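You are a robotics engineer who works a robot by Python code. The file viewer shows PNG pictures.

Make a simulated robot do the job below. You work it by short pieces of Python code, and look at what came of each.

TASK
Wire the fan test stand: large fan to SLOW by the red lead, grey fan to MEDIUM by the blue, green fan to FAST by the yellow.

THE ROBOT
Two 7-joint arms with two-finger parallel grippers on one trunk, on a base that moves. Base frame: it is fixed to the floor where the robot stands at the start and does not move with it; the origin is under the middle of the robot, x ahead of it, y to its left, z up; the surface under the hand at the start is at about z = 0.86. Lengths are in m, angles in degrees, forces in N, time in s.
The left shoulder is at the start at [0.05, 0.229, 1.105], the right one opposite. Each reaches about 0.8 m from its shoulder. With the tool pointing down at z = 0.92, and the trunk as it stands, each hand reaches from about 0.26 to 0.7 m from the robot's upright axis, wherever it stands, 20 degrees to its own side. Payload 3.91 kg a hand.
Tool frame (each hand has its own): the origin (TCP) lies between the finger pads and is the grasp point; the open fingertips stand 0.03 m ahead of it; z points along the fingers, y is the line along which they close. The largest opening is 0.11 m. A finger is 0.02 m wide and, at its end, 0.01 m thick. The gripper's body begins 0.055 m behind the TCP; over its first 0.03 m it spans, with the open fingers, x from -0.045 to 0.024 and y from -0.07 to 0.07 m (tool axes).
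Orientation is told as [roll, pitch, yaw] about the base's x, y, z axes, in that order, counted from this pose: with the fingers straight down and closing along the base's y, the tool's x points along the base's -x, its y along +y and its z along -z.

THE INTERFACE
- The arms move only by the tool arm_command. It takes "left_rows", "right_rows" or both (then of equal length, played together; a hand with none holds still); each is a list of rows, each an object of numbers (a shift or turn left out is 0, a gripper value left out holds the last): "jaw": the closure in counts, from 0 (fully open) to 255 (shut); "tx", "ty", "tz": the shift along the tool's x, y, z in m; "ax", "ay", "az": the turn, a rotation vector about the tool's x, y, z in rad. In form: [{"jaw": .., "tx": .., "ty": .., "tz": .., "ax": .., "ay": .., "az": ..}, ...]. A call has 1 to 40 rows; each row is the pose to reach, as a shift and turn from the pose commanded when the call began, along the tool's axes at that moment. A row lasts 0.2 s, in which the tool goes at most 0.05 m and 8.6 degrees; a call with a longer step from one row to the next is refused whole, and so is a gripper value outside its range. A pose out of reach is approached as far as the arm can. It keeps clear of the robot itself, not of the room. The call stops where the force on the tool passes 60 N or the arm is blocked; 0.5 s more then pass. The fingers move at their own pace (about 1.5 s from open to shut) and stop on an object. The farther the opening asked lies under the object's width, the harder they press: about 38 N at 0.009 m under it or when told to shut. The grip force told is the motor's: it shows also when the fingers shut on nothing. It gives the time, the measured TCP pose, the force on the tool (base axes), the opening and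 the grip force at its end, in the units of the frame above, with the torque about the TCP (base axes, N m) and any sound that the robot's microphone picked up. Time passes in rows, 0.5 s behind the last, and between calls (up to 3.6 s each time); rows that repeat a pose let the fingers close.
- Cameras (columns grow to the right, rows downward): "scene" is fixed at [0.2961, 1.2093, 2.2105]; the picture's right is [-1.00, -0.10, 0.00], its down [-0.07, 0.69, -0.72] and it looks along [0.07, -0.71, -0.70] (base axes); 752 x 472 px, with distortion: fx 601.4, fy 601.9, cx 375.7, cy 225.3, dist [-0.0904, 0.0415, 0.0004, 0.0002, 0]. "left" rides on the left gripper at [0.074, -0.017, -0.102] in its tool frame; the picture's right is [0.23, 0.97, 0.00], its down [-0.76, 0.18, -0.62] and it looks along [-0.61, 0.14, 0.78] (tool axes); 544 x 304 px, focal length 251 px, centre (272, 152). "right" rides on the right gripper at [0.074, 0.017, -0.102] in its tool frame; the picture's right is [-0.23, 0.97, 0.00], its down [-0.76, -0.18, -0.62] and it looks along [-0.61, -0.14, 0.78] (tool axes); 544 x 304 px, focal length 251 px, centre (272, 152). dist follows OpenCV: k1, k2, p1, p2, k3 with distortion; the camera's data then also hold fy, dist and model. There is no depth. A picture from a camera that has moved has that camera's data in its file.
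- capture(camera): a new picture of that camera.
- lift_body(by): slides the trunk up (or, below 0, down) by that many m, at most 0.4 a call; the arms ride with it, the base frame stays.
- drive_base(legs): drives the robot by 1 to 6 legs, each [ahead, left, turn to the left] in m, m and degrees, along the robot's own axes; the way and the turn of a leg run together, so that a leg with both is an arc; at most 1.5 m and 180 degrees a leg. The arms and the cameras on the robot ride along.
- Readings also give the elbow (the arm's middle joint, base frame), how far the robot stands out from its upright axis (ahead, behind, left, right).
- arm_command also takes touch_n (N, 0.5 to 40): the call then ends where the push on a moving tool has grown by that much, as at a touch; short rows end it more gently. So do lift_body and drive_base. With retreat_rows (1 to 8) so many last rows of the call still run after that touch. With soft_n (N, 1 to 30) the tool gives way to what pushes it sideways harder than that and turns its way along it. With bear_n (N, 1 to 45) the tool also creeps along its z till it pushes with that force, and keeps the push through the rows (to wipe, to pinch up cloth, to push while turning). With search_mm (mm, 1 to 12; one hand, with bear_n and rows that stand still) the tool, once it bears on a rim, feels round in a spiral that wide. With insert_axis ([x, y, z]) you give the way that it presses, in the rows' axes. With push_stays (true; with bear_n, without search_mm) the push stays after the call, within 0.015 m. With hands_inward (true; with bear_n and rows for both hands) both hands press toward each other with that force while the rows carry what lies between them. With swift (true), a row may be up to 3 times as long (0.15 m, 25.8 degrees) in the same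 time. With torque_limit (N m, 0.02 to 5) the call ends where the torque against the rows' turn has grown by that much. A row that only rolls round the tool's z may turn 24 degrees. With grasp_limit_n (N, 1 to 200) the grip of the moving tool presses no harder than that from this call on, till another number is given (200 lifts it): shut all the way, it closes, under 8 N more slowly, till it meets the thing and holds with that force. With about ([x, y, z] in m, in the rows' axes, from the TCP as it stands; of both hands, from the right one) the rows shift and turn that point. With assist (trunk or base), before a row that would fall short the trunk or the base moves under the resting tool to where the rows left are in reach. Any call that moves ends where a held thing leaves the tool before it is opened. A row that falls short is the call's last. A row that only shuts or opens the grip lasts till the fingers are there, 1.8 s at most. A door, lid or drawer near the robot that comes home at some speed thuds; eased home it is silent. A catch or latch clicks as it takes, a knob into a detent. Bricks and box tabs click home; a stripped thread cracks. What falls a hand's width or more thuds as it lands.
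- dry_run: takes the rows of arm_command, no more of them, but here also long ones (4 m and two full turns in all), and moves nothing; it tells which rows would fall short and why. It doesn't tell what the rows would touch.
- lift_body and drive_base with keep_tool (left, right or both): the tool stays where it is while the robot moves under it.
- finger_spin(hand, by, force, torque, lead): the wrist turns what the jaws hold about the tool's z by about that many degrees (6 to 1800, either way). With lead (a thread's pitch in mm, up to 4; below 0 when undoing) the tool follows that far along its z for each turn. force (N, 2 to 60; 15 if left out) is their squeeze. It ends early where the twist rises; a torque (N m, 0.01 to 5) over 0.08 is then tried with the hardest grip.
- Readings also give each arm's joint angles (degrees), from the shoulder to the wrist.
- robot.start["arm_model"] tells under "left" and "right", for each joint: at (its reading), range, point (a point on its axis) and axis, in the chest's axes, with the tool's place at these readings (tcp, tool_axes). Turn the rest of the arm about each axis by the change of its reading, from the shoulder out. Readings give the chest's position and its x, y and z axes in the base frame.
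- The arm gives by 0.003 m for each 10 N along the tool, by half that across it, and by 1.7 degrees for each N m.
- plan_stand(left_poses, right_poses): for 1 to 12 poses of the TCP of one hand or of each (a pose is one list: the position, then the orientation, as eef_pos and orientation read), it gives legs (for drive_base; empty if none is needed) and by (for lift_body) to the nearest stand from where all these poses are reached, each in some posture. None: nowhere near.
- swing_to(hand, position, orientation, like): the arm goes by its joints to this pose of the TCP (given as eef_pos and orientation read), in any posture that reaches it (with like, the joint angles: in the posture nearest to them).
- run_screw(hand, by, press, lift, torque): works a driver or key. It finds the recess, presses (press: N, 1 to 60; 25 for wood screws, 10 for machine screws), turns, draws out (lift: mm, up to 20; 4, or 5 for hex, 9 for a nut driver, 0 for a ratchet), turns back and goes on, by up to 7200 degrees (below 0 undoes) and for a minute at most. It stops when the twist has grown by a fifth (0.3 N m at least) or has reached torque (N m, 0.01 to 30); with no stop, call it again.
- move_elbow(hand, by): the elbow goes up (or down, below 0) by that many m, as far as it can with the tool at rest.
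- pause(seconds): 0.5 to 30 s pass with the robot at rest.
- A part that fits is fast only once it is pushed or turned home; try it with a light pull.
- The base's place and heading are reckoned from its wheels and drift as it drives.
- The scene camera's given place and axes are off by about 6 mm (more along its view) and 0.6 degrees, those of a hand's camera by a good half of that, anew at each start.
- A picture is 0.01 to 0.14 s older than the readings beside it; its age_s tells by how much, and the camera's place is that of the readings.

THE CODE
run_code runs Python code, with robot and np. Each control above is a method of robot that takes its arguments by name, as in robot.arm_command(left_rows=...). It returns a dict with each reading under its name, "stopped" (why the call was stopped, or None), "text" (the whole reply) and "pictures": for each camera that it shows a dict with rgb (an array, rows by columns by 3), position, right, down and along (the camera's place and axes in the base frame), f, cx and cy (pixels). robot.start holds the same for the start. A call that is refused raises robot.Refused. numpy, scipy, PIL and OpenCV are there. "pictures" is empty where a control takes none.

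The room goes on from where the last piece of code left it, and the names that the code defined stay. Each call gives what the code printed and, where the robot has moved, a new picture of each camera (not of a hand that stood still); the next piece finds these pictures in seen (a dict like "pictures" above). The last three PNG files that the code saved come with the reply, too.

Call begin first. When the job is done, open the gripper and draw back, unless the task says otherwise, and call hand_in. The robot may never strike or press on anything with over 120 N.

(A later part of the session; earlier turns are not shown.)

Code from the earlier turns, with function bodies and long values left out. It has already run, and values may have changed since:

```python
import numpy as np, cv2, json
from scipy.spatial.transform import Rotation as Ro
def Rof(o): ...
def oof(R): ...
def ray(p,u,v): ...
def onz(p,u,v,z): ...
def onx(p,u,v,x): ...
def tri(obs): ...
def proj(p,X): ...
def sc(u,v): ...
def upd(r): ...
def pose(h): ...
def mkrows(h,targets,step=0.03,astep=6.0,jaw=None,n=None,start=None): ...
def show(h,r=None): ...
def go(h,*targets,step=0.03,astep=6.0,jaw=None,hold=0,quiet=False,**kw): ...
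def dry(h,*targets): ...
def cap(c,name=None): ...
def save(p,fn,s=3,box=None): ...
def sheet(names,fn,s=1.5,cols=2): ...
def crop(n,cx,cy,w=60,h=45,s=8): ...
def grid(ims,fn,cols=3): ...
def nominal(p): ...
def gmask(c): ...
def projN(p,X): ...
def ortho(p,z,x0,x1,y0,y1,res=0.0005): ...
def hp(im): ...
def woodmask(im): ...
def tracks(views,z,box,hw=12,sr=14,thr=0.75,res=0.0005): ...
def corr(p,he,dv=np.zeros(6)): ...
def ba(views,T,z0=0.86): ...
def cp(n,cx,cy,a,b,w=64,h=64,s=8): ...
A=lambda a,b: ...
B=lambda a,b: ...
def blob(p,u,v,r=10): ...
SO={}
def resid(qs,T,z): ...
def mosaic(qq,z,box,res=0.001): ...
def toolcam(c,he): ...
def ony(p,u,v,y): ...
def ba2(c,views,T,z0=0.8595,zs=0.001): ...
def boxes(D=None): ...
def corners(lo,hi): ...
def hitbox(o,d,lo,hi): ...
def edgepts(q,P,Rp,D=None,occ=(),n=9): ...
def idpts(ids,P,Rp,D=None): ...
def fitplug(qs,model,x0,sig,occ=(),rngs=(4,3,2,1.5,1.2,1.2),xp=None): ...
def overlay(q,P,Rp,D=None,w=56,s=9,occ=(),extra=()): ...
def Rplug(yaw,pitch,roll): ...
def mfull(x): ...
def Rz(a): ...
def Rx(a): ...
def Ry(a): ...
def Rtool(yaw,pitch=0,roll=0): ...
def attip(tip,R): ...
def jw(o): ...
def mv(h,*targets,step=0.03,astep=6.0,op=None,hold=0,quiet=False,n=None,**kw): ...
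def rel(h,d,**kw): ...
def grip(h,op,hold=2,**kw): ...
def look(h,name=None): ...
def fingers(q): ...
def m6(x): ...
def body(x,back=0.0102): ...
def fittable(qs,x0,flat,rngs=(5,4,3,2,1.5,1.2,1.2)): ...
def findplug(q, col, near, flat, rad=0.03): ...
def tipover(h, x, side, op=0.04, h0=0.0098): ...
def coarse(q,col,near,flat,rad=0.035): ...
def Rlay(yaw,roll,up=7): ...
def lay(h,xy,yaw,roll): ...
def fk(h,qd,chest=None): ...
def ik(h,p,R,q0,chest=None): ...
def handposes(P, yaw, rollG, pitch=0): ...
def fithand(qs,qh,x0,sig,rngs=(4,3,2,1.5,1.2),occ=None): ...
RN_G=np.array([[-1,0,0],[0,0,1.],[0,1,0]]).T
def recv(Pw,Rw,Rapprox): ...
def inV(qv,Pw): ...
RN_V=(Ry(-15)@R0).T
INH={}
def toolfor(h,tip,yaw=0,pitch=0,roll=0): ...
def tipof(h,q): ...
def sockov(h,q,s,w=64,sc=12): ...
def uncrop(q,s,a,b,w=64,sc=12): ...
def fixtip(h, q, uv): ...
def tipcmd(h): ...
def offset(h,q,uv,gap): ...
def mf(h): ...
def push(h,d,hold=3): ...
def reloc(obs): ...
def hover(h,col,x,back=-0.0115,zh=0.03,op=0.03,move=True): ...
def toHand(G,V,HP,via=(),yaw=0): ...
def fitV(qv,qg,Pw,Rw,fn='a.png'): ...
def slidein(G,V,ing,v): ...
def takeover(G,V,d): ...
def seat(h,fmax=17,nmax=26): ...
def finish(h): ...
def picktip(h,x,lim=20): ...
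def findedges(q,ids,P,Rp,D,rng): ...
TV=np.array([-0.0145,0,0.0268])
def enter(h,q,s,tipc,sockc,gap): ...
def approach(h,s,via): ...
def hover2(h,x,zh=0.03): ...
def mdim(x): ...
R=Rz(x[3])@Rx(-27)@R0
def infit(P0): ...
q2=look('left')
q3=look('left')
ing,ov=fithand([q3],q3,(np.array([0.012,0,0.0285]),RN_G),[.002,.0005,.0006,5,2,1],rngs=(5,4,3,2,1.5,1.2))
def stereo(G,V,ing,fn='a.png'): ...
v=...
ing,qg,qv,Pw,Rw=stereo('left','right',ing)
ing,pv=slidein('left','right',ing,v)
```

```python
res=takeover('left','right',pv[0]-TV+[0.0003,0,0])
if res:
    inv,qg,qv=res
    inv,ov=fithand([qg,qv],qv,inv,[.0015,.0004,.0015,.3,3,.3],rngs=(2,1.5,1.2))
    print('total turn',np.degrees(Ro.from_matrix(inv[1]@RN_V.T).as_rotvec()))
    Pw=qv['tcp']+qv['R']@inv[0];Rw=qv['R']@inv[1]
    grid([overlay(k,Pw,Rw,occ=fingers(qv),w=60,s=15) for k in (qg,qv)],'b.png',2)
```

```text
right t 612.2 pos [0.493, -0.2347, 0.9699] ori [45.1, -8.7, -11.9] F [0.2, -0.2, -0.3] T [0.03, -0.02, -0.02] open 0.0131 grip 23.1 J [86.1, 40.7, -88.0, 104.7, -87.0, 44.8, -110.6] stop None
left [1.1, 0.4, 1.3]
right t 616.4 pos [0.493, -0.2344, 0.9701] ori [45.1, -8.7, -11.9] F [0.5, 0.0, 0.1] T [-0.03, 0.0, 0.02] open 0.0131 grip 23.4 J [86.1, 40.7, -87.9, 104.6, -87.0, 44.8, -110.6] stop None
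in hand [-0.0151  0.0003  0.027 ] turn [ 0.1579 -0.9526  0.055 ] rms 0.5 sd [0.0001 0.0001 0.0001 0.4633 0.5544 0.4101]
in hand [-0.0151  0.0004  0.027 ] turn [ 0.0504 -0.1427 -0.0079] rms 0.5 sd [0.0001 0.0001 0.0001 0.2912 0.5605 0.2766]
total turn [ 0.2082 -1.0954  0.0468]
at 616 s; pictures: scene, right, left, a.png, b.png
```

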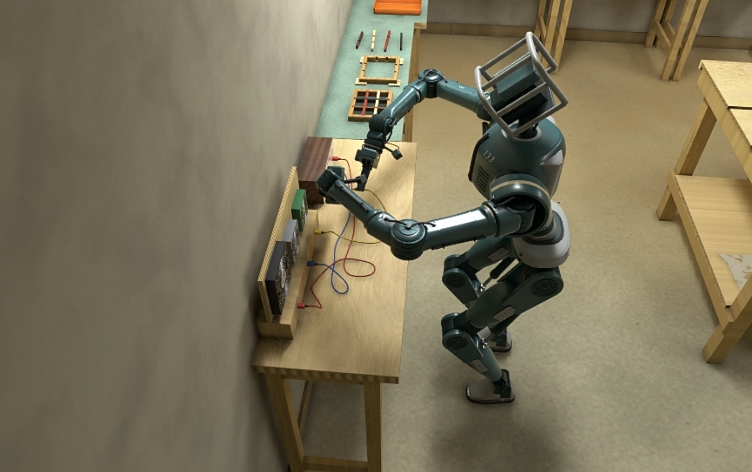

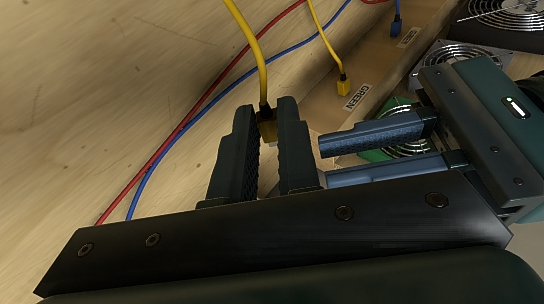

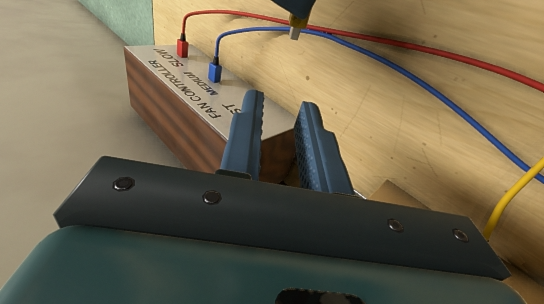

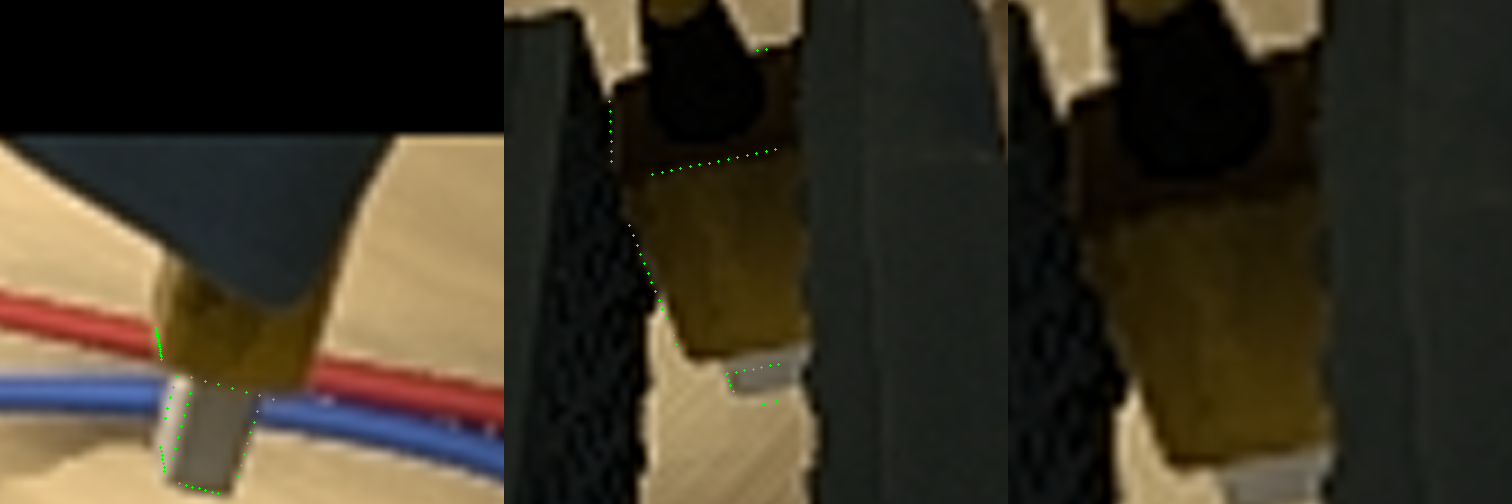

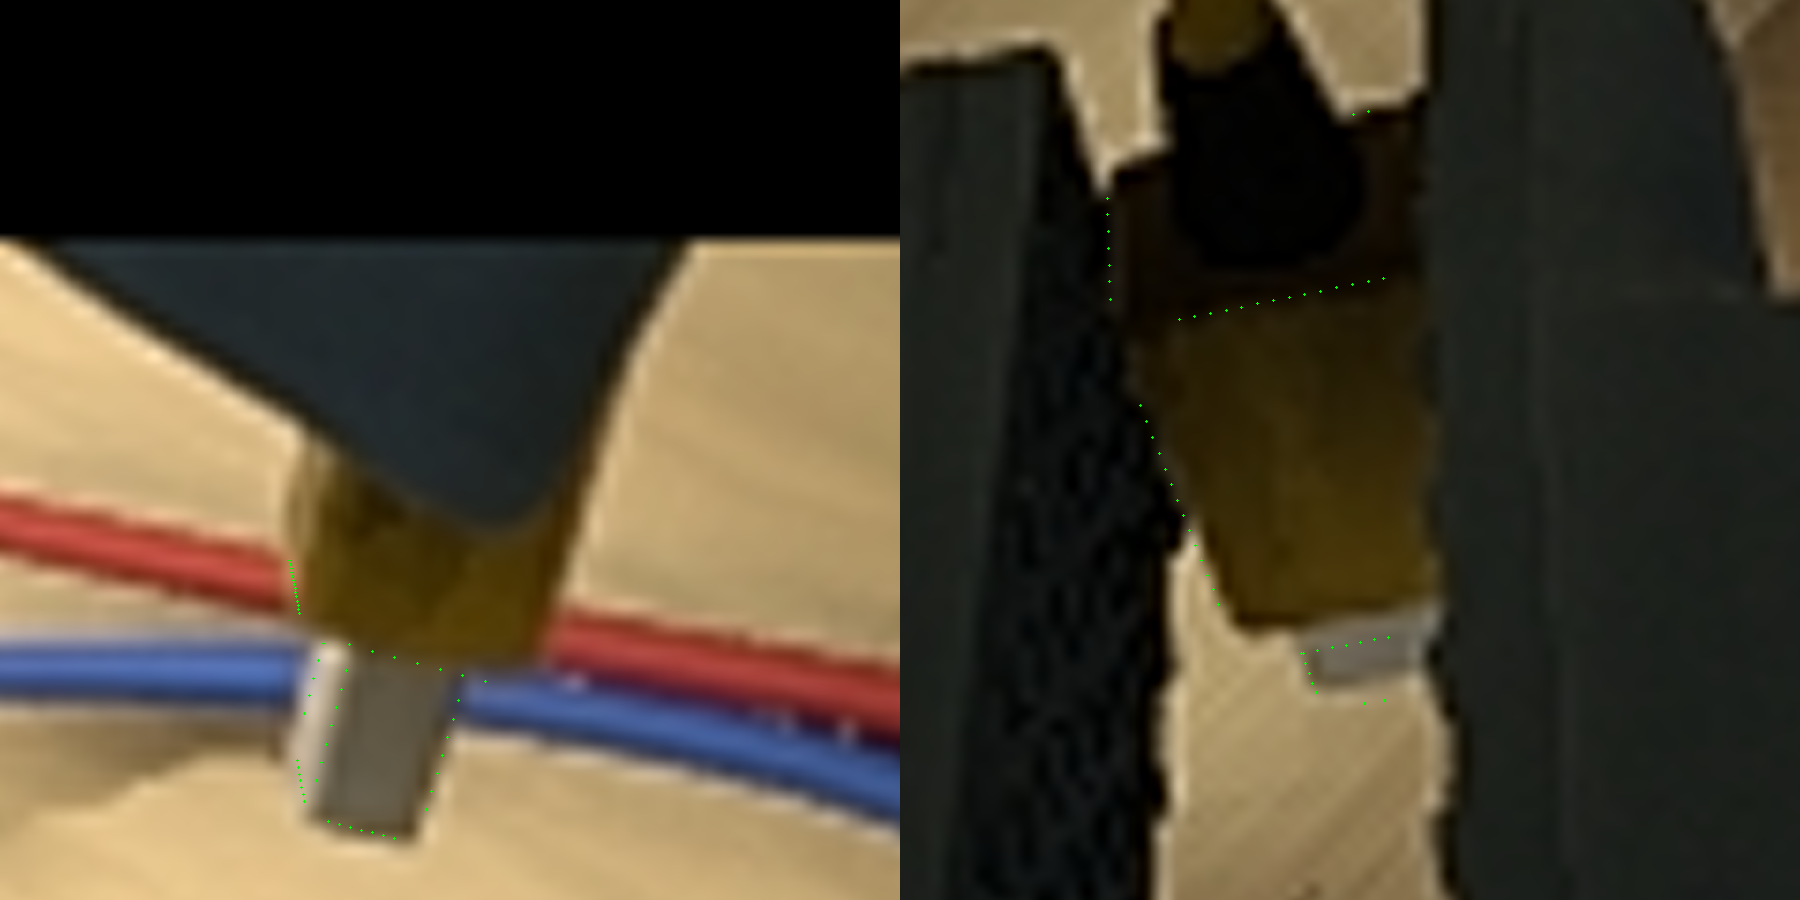

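```python
mv('left',([0.52,-0.07,1.04],Rtool(5,0,-25)),([0.44,0.05,1.07],Rtool(0,-10,0)),quiet=True)
INH['right']=(np.array([-0.0148,-0.0001,0.0275]),Ry(0.5)@RN_V)
s=SO['FAST'];q=approach('right',s,[([0.545,-0.255,0.945],0,0,15)])
```

```text
right t 622.2 pos [0.5427, -0.28, 0.9386] ori [-0.1, -15.2, 0.0] F [-0.1, 0.9, 0.0] T [0.05, -0.01, -0.01] open 0.0131 grip 23.8 J [99.1, 22.4, -102.0, 86.5, -94.9, 75.4, -114.9] stop None
tip [ 0.5972 -0.2813  0.9014] [ 0.5969 -0.2808  0.9022] socket [ 0.6219 -0.2809  0.9025]
right t 625.5 pos [0.5873, -0.2809, 0.9253] ori [0.0, -15.7, -0.1] F [0.2, 0.5, 0.7] T [-0.01, 0.0, 0.0] open 0.0131 grip 23.3 J [96.1, 18.0, -101.8, 73.7, -94.8, 73.3, -122.9] stop None
tip [ 0.6164 -0.2828  0.9005] [ 0.6154 -0.2809  0.9025] socket [ 0.6219 -0.2809  0.9025]
at 626 s; pictures: scene, right, left, b.png
```

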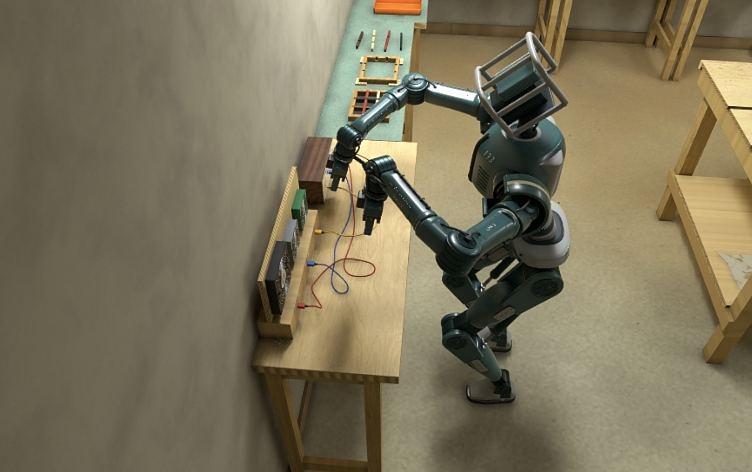

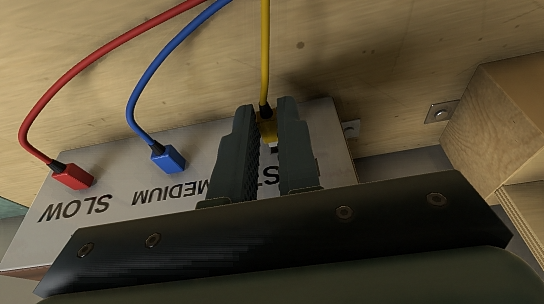

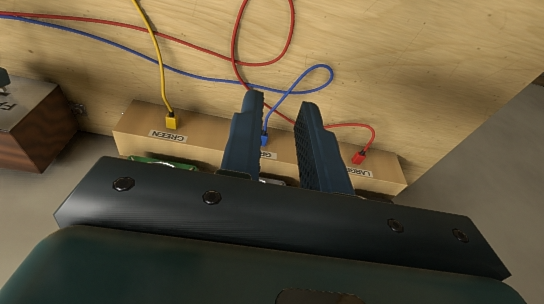

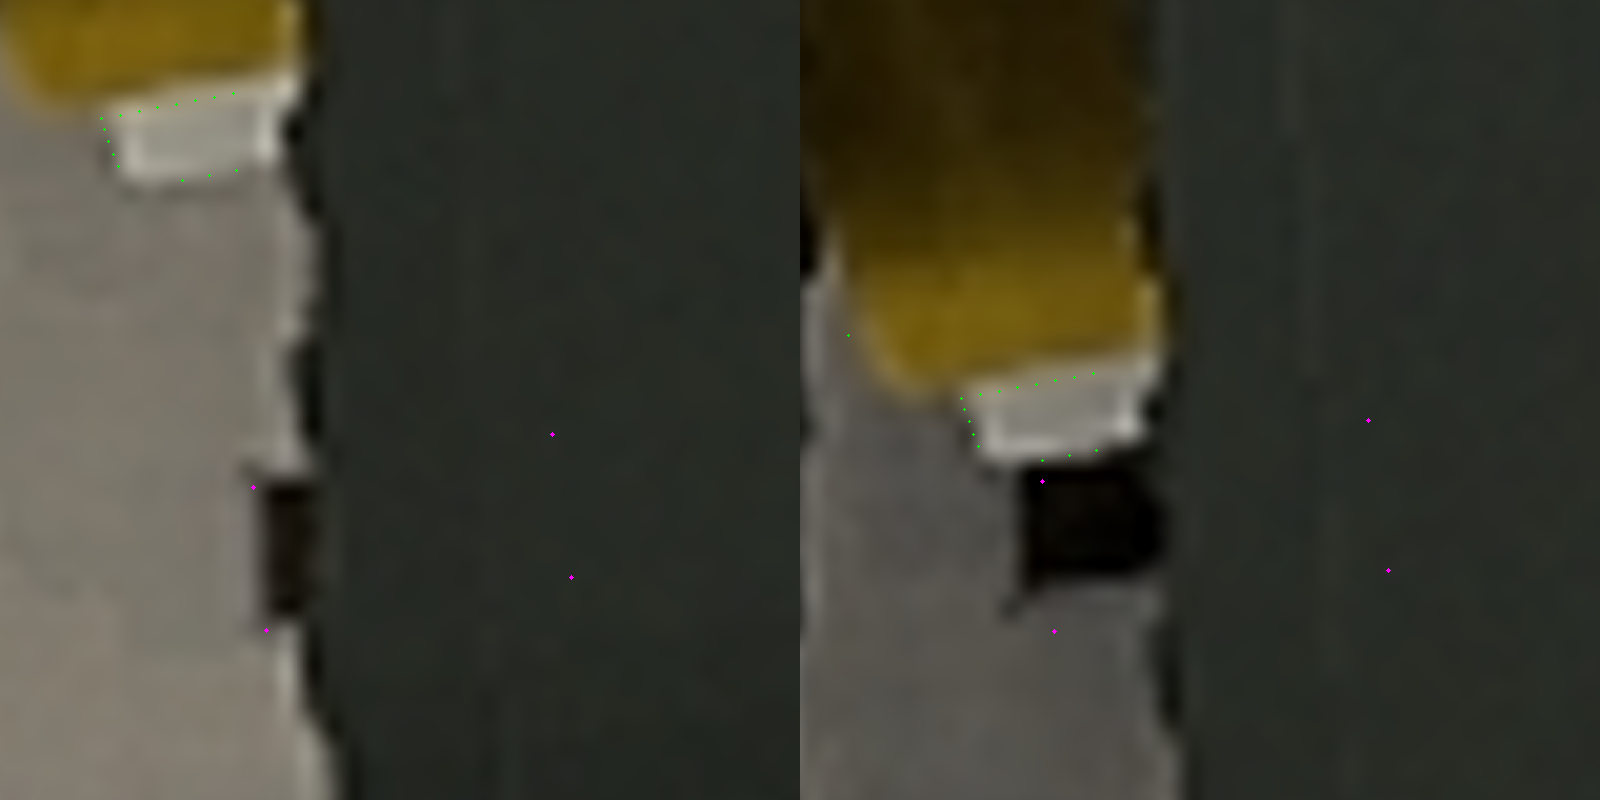

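```python
enter('right',q,s,(185,468),(222,595),0.0052)
```

```text
tip shift [ 0.0891 -0.0749  0.0239] [-0.0147 -0.0002  0.0275]
socket - tip (mm) [5.2    1.055  0.6436]
cmd [ 618.3 -279.9  903.1] meas [0.5904, -0.2796, 0.9249] F [-0.59  0.11  0.63]  
cmd [ 619.1 -279.9  903.1] meas [0.5914, -0.281, 0.925] F [-0.51  0.22  0.73]  
cmd [ 619.9 -279.9  903.1] meas [0.5919, -0.2809, 0.9251] F [-1.41 -0.16  0.11]  
cmd [ 620.7 -279.9  903.1] meas [0.5928, -0.2798, 0.9251] F [-2.19 -0.26 -0.06]  
cmd [ 621.5 -279.9  903.1] meas [0.5921, -0.2797, 0.9262] F [-4.44 -0.9   0.25]
at 631 s; pictures: scene, right, a.png
```

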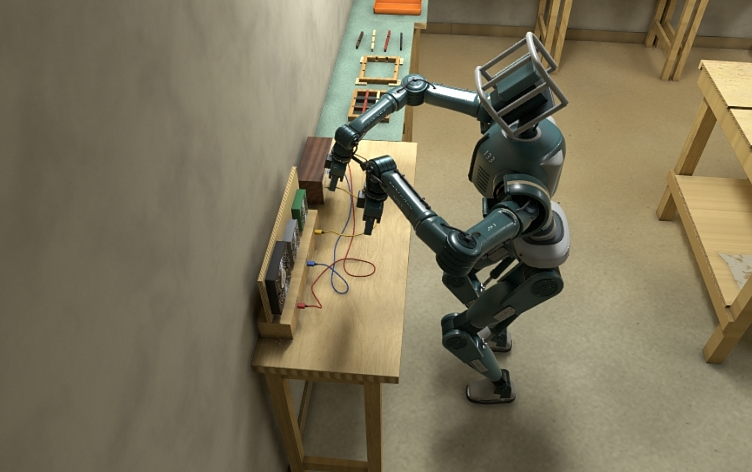

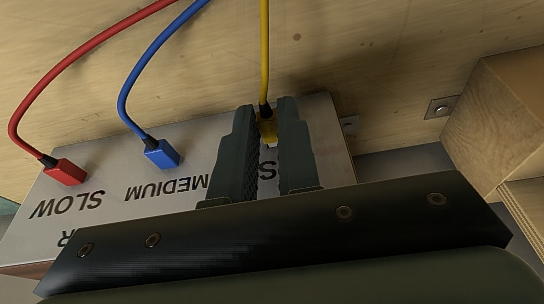

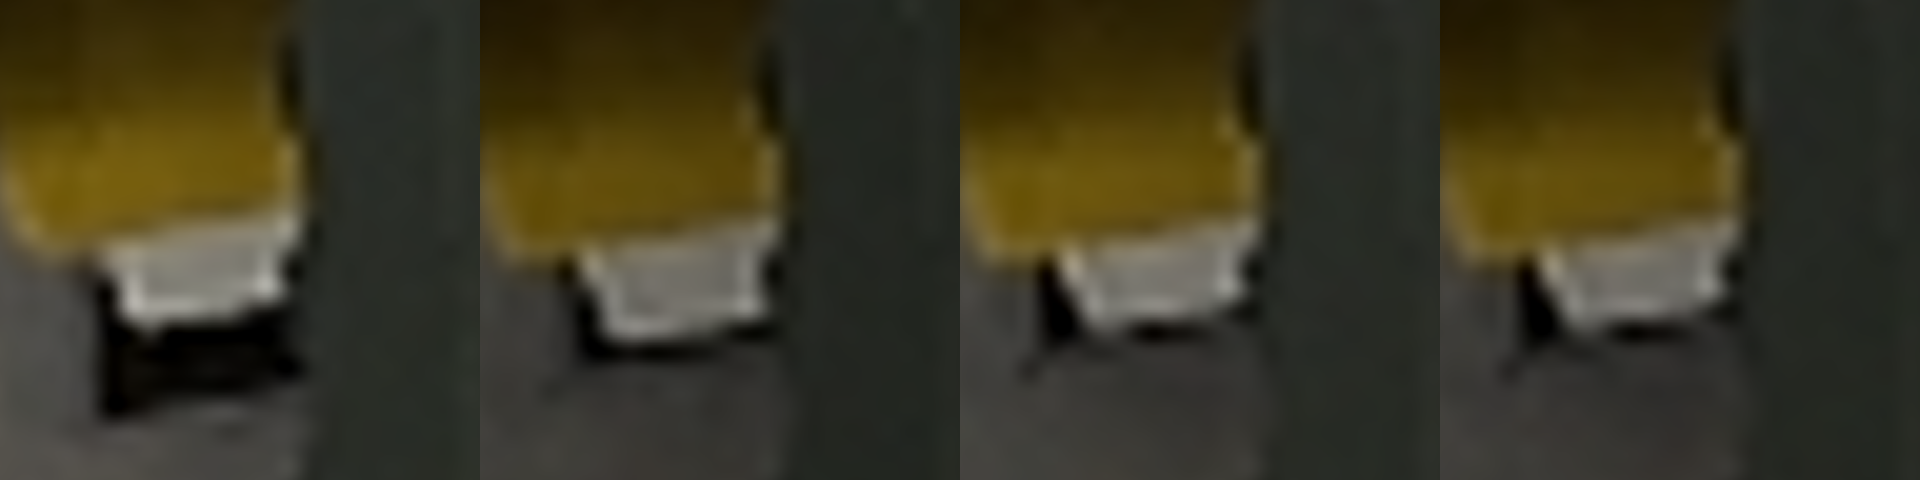

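```python
snap=seat('right');print(snap)
if snap:
    finish('right')
    mv('right',([0.54,-0.31,1.0],Rtool(-15,-5)),op=0.11,hold=1)
q=look('right');c=projN(q,SO['MEDIUM']-[0.01,0.0,0])[0];grid([crop(q,c[0],c[1],200,110,7)],'a.png',1)
```

```text
cmd [ 622.3 -279.9  903.1] meas [0.5922, -0.2797, 0.9262] F [-5.1  -1.06  0.22]  
cmd [ 623.1 -280.1  903.1] meas [0.5924, -0.2798, 0.9263] F [-7.83 -1.43  0.44]  
cmd [ 623.9 -280.4  903.1] meas [0.5925, -0.2798, 0.9263] F [-7.95 -1.34  0.  ]  
cmd [ 624.7 -280.6  903.1] meas [0.5946, -0.281, 0.9258] F [-10.25  -1.77   0.23]  
cmd [ 625.5 -280.9  903.1] meas [0.5949, -0.2811, 0.9251] F [-9.31 -0.82  0.13]  
cmd [ 626.3 -280.9  903.1] meas [0.5951, -0.281, 0.9251] F [-9.89 -1.43 -0.09]  
cmd [ 627.1 -281.2  903.1] meas [0.5989, -0.2809, 0.9258] F [-8.21 -0.49  0.07]  ['heard: snap']
cmd [ 627.9 -281.2  903.1] meas [0.5989, -0.2809, 0.9258] F [-7.84  0.19 -0.15]  
cmd [ 628.7 -281.2  903.1] meas [0.5989, -0.2809, 0.9258] F [-7.62 -0.03 -0.17]  
cmd [ 629.5 -281.2  903.1] meas [0.5992, -0.2818, 0.9272] F [-7.97  0.32  0.  ]  
cmd [ 630.3 -281.2  903.1] meas [0.5996, -0.2818, 0.9273] F [-10.16   0.31  -0.29]  
cmd [ 631.1 -281.2  903.1] meas [0.5996, -0.2818, 0.9273] F [-10.82   0.19  -0.05]  
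cmd [ 631.9 -281.2  903.1] meas [0.5991, -0.2807, 0.9262] F [-12.29  -0.22  -0.26]  
cmd [ 632.7 -281.2  903.1] meas [0.5992, -0.2806, 0.9263] F [-13.74  -0.93  -0.1 ]  
cmd [ 633.5 -281.2  903.1] meas [0.5993, -0.2806, 0.9263] F [-16.68  -1.62   1.11]  
cmd [ 634.3 -281.5  903.3] meas [0.5994, -0.2805, 0.9264] F [-19.14  -2.55   1.43]  
True
cmd [ 629.3 -281.5  903.3] meas [0.5991, -0.2807, 0.9261] F [-7.34  0.51 -0.28]  
cmd [ 628.6 -281.5  903.3] meas [0.599, -0.2807, 0.926] F [-5.15  0.99 -0.18]  
cmd [ 627.9 -281.5  903.3] meas [0.599, -0.2807, 0.926] F [-5.36  1.02  0.21]  
cmd [ 627.2 -281.5  903.3] meas [0.5989, -0.2807, 0.9259] F [-3.07  1.37  0.05]  
cmd [ 626.5 -281.5  903.3] meas [0.5988, -0.2808, 0.9258] F [-0.47  2.05 -0.33]  
cmd [ 625.8 -281.5  903.3] meas [0.5988, -0.2808, 0.9258] F [-0.53  2.81  0.01]  
cmd [ 625.1 -281.5  903.3] meas [0.5986, -0.2807, 0.9257] F [1.55 2.02 0.1 ]  
cmd [ 629.1 -281.5  903.3] meas [0.5989, -0.2808, 0.9261] F [-7.66  1.53  0.25]  
cmd [ 626.6 -281.5  903.3] meas [0.5988, -0.2808, 0.9259] F [-2.28  2.21 -0.16]  
right t 656.8 pos [0.5994, -0.2827, 0.9259] ori [0.0, -15.5, 0.2] F [-0.3, 0.9, -0.8] T [0.01, -0.01, 0.02] open 0.03 grip 0.0 J [95.6, 16.4, -101.3, 69.3, -94.0, 73.4, -125.9] stop None
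right t 660.0 pos [0.5419, -0.3125, 1.0] ori [0.0, -5.0, -15.0] F [0.5, 0.1, -0.3] T [-0.01, -0.01, -0.01] open 0.1102 grip 0.1 J [103.0, 23.1, -97.0, 77.9, -82.6, 89.0, -111.1] stop None
at 660 s; pictures: scene, right, a.png
```

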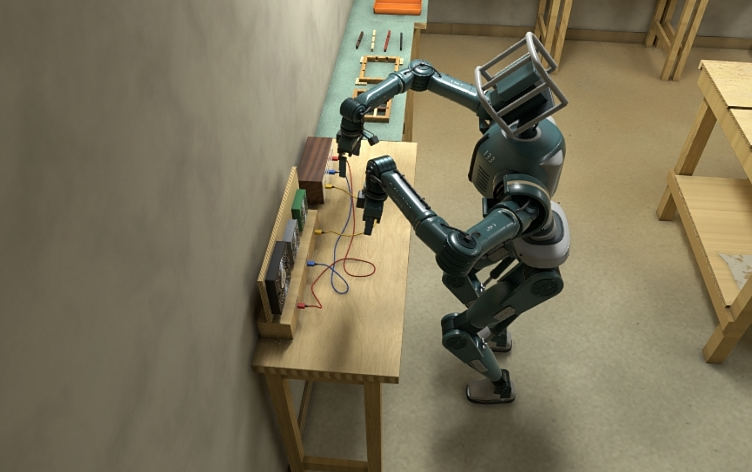

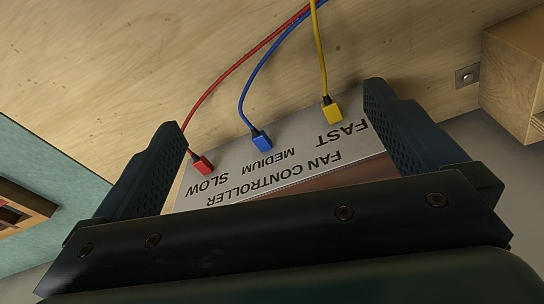

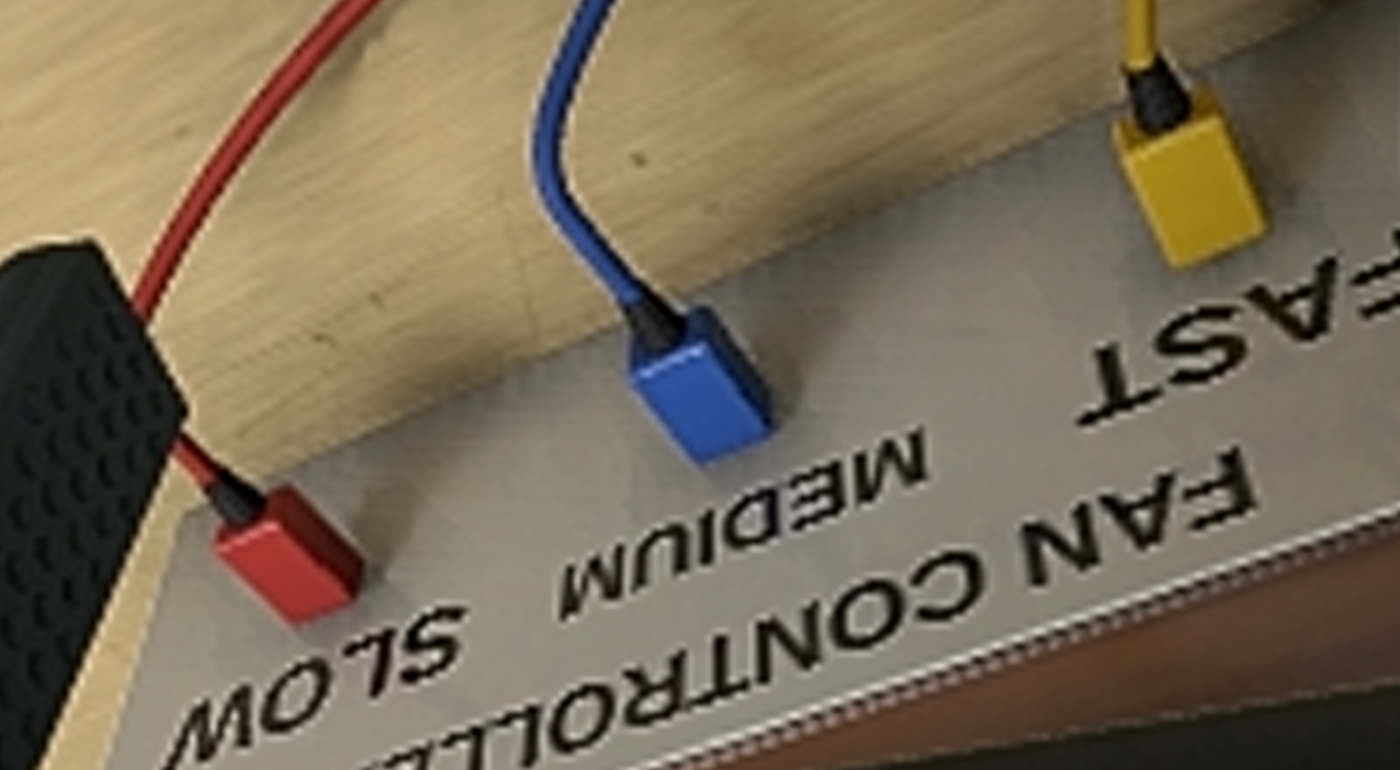

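```python
mv('right',([0.585,-0.36,1.04],Rtool(-75,0)),op=0.06,hold=1);qa=look('right')
ims=[crop(qa,*projN(qa,SO[k]-[0.008,0,0])[0],44,44,12) for k in ('SLOW','MEDIUM','FAST')]
mv('right',([0.48,-0.42,1.10],Rtool(-30,0)),([0.36,-0.46,1.15],Rtool(-10,0)),op=0.11,quiet=True)
mv('left',([0.56,0.07,1.03],Rtool(-12,12)),op=0.11,hold=1);qb=look('left')
ims+=[crop(qb,*projN(qb,SO[k]-[0.008,0,0])[0],44,44,12) for k in ('GREEN','GREY','LARGE')]
grid(ims,'a.png',3)
mv('left',([0.42,0.05,1.10],Rtool(-12,-12)),hold=1,quiet=True);save(look('left'),'b.png')
mv('left',([0.34,0.05,1.16],Rtool(0,0)),hold=1)
upd(robot.pause(seconds=3))
p=cap('scene');save(p,'c.png',4,(230,110,450,400))
```

```text
right t 662.8 pos [0.5847, -0.3604, 1.041] ori [0.0, 0.0, -75.1] F [-0.4, 0.3, -0.6] T [0.04, -0.03, 0.01] open 0.0595 grip 0.1 J [106.0, 19.7, -98.9, 56.9, -75.6, 95.5, -68.4] stop None
left t 667.6 pos [0.5599, 0.0709, 1.0306] ori [-0.1, 12.2, -12.0] F [-0.2, -0.5, 0.4] T [0.01, 0.02, 0.0] open 0.1094 grip 0.0 J [106.7, 30.6, -104.5, 55.3, 107.7, -105.4, 12.1] stop None
left t 670.5 pos [0.3394, 0.0499, 1.1596] ori [0.2, 0.0, 0.1] F [-0.8, 0.7, 0.6] T [0.02, 0.01, 0.0] open 0.1094 grip 0.1 J [133.3, 59.0, -95.7, 112.8, 123.9, -109.8, 58.9] stop None
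at 674 s; pictures: scene, right, left, a.png, b.png, c.png
```

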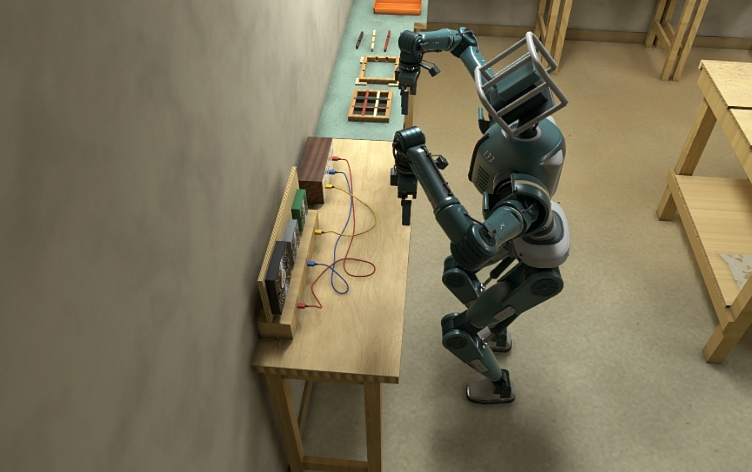

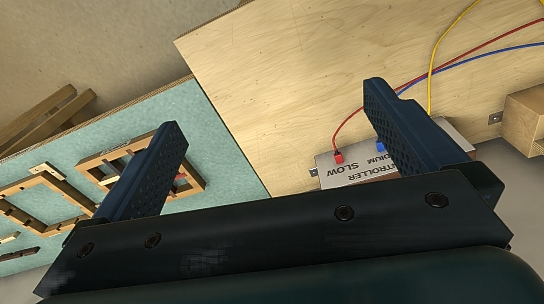

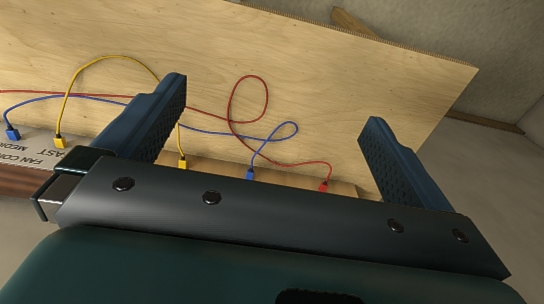

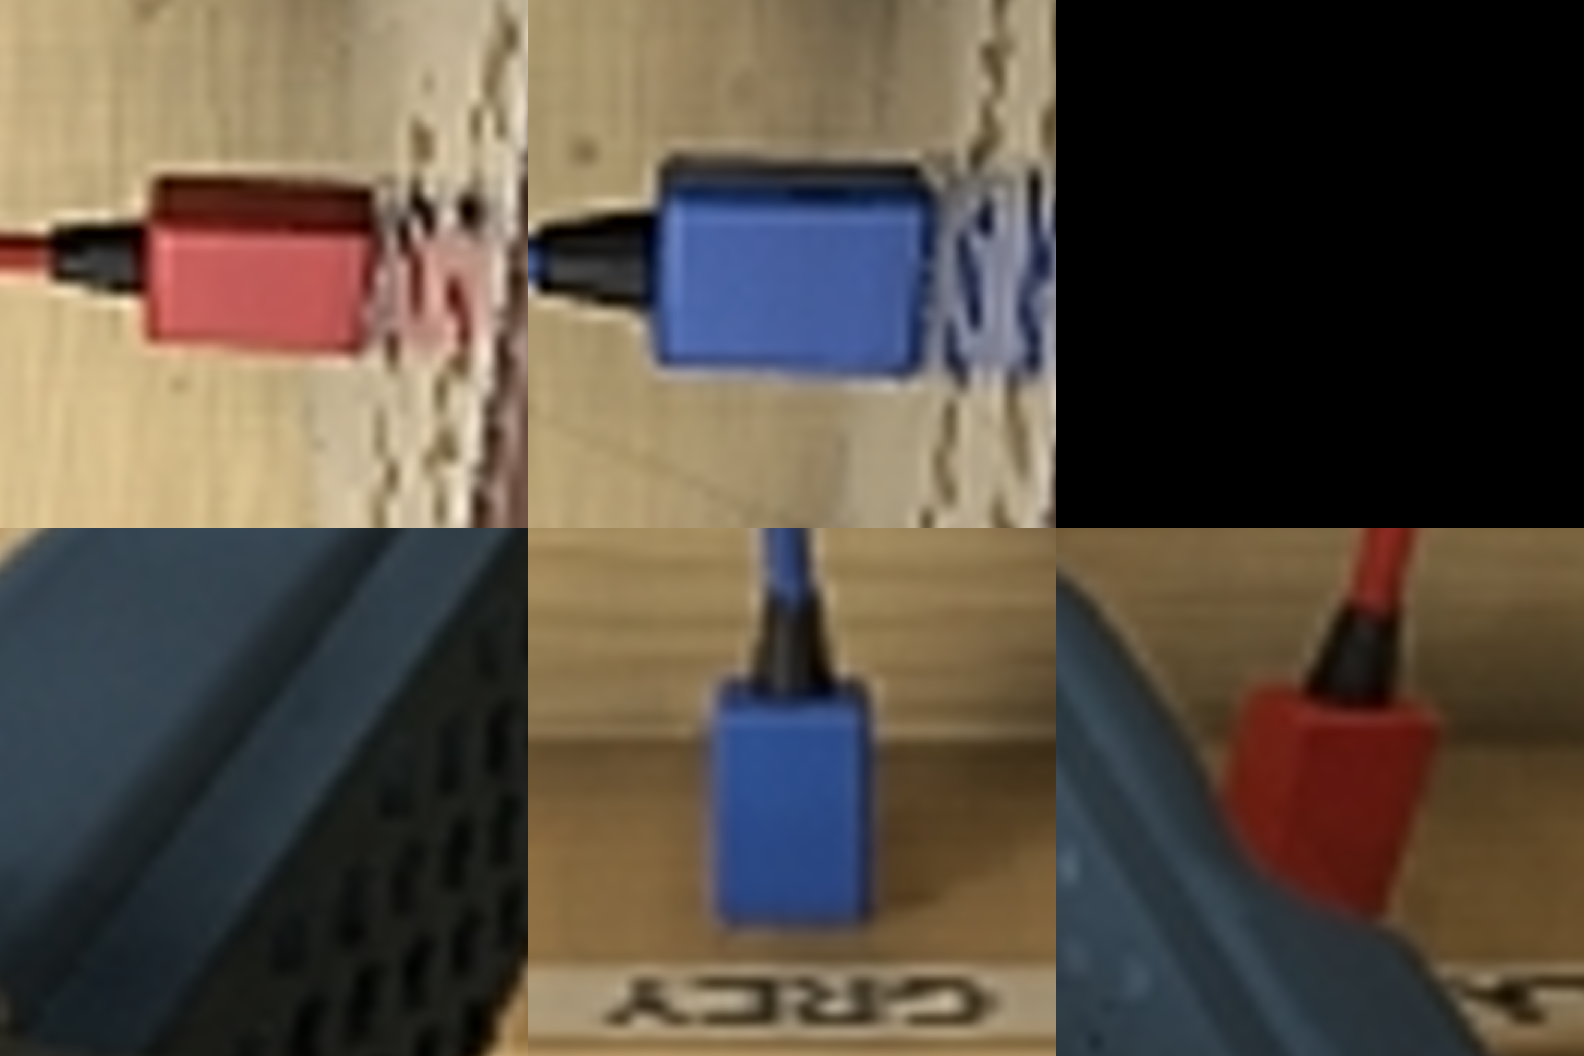

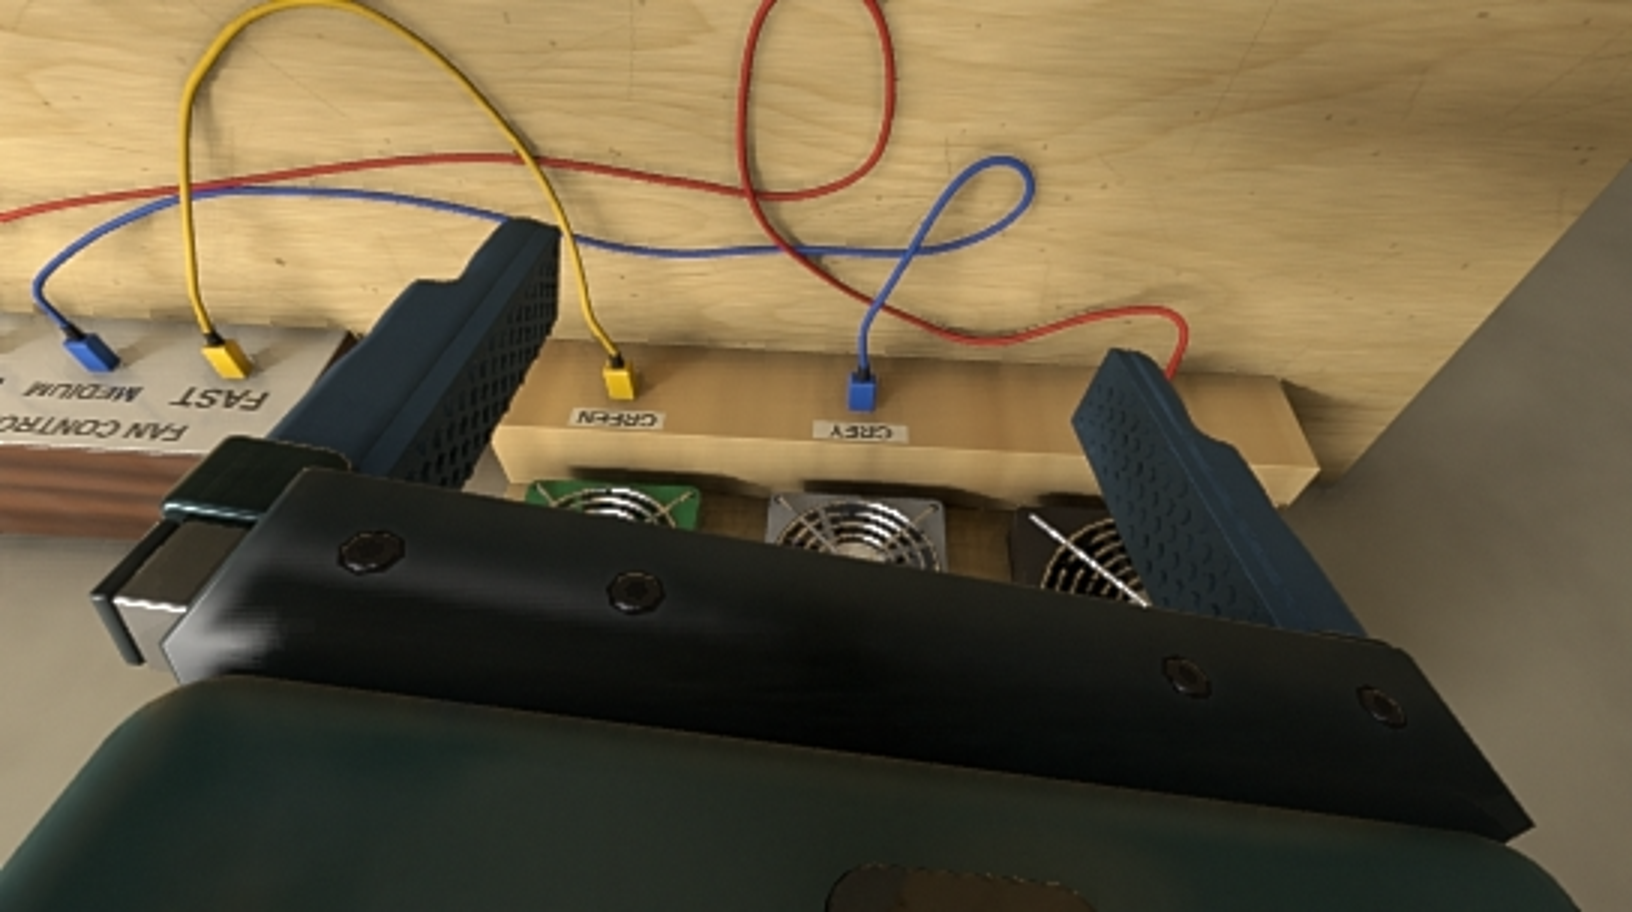

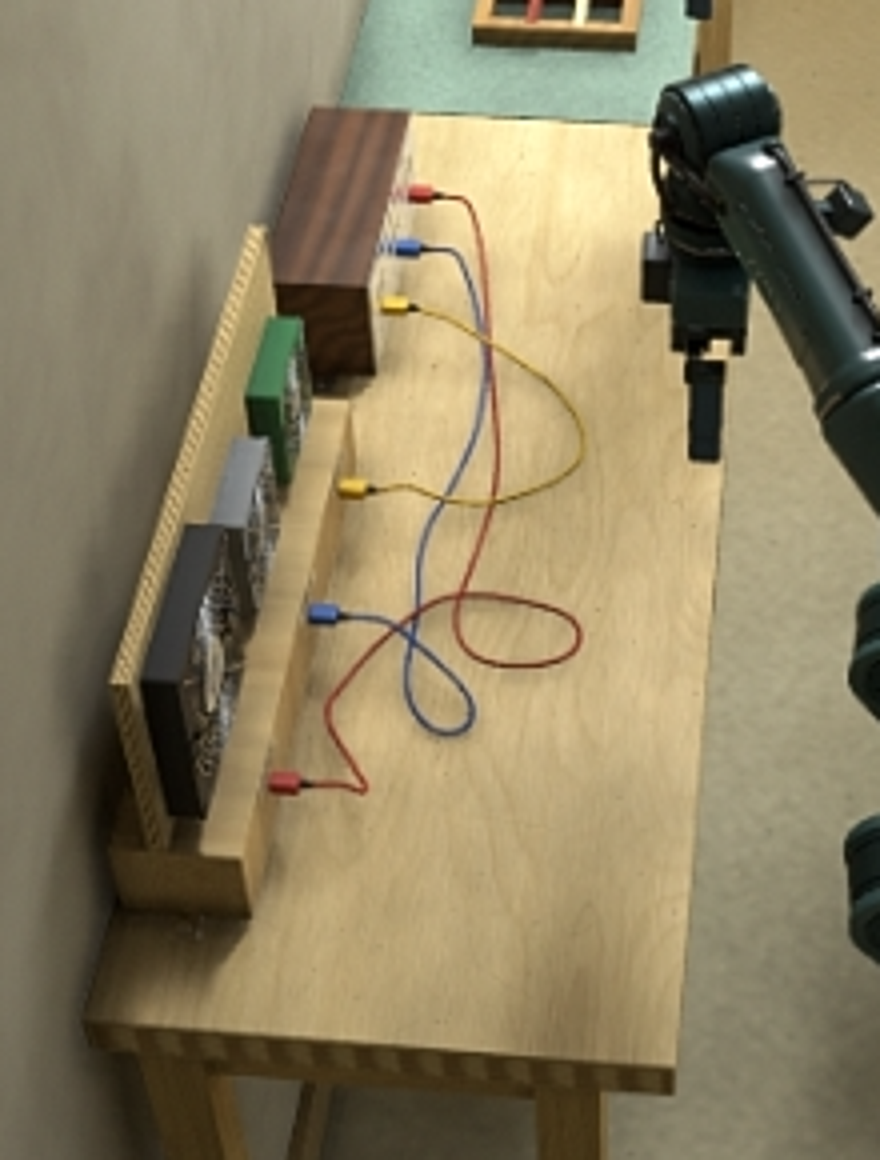

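```python
from PIL import Image
import numpy as np
for cam in ["scene","left","right"]:
    r = robot.capture(camera=cam)
    im = Image.fromarray(np.asarray(r["pictures"][cam]["rgb"]).astype(np.uint8))
    im = im.resize((im.width*2, im.height*2), Image.LANCZOS)
    im.save(f"final_{cam}.png")
print(r["text"][:1500])
```

```text
taken
at 674 s; pictures: final_scene.png, final_left.png, final_right.png
```

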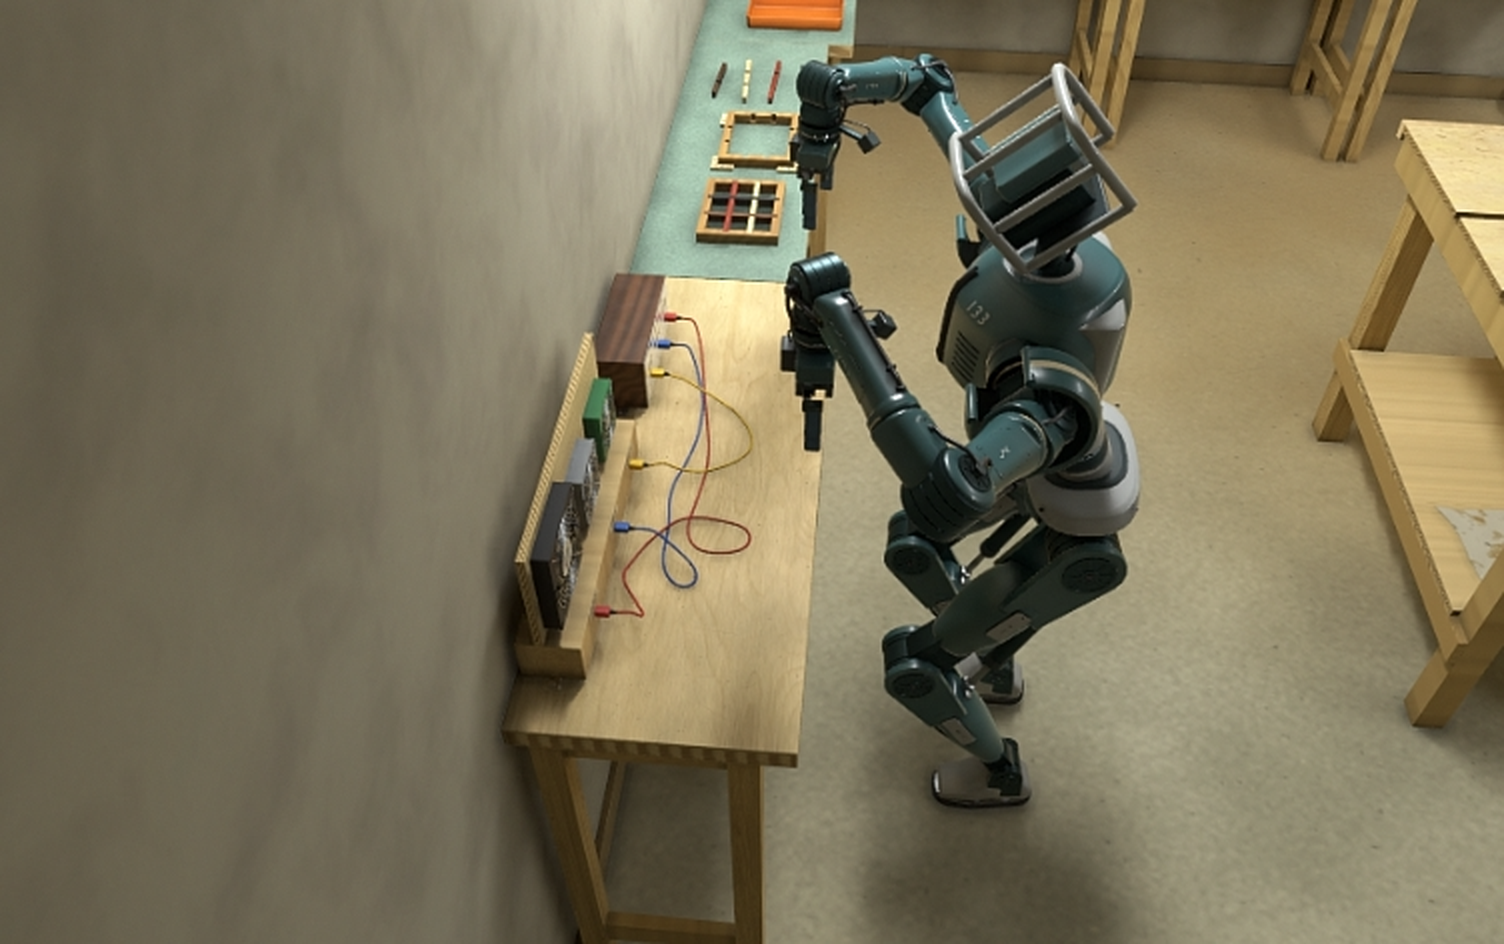

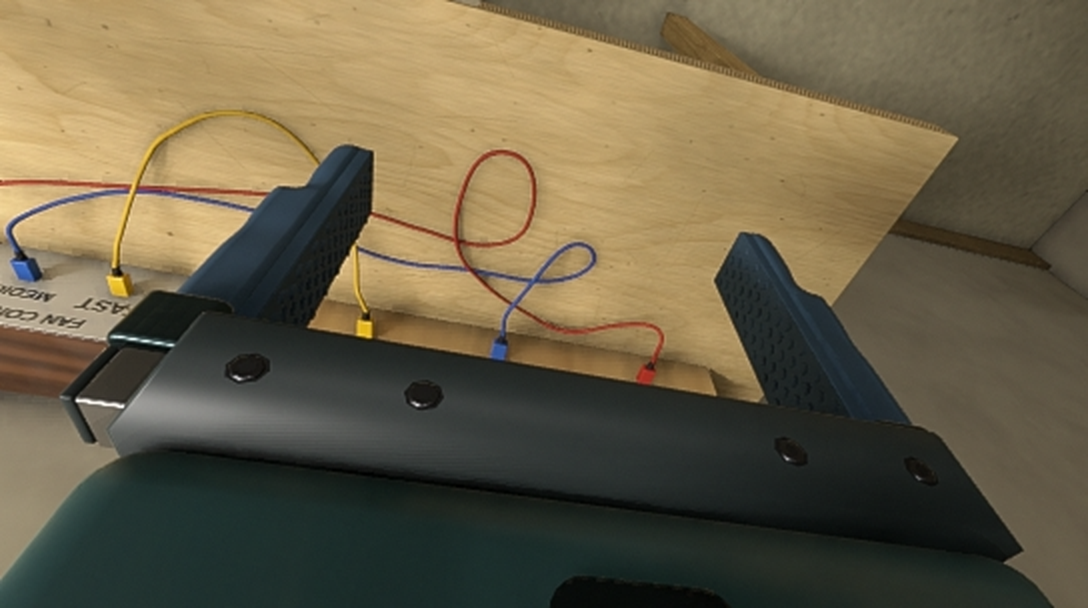

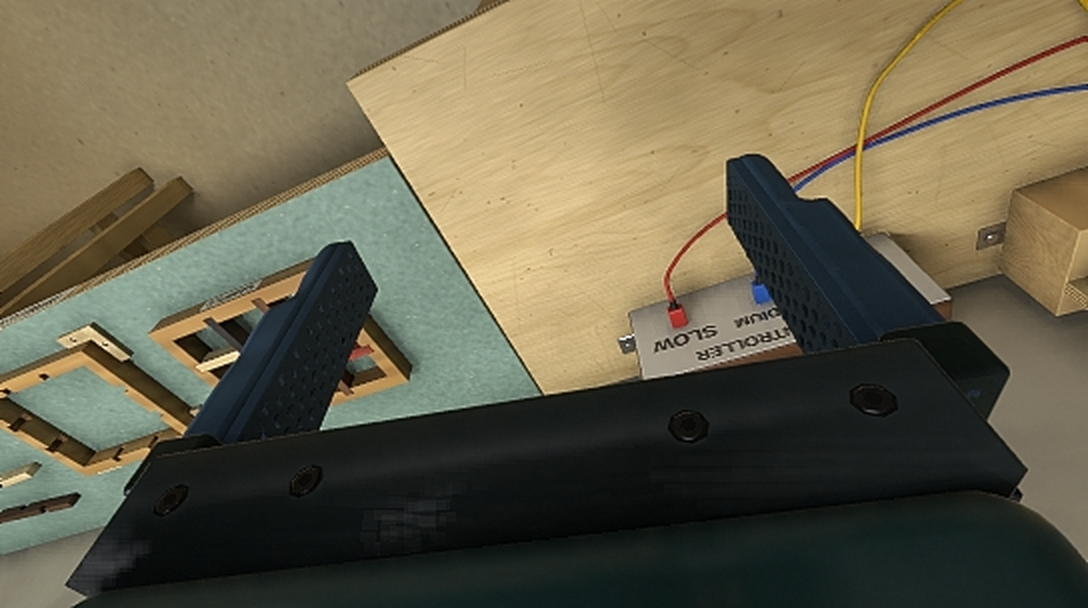

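Request:
hand_in()

```text
Handed in.
```

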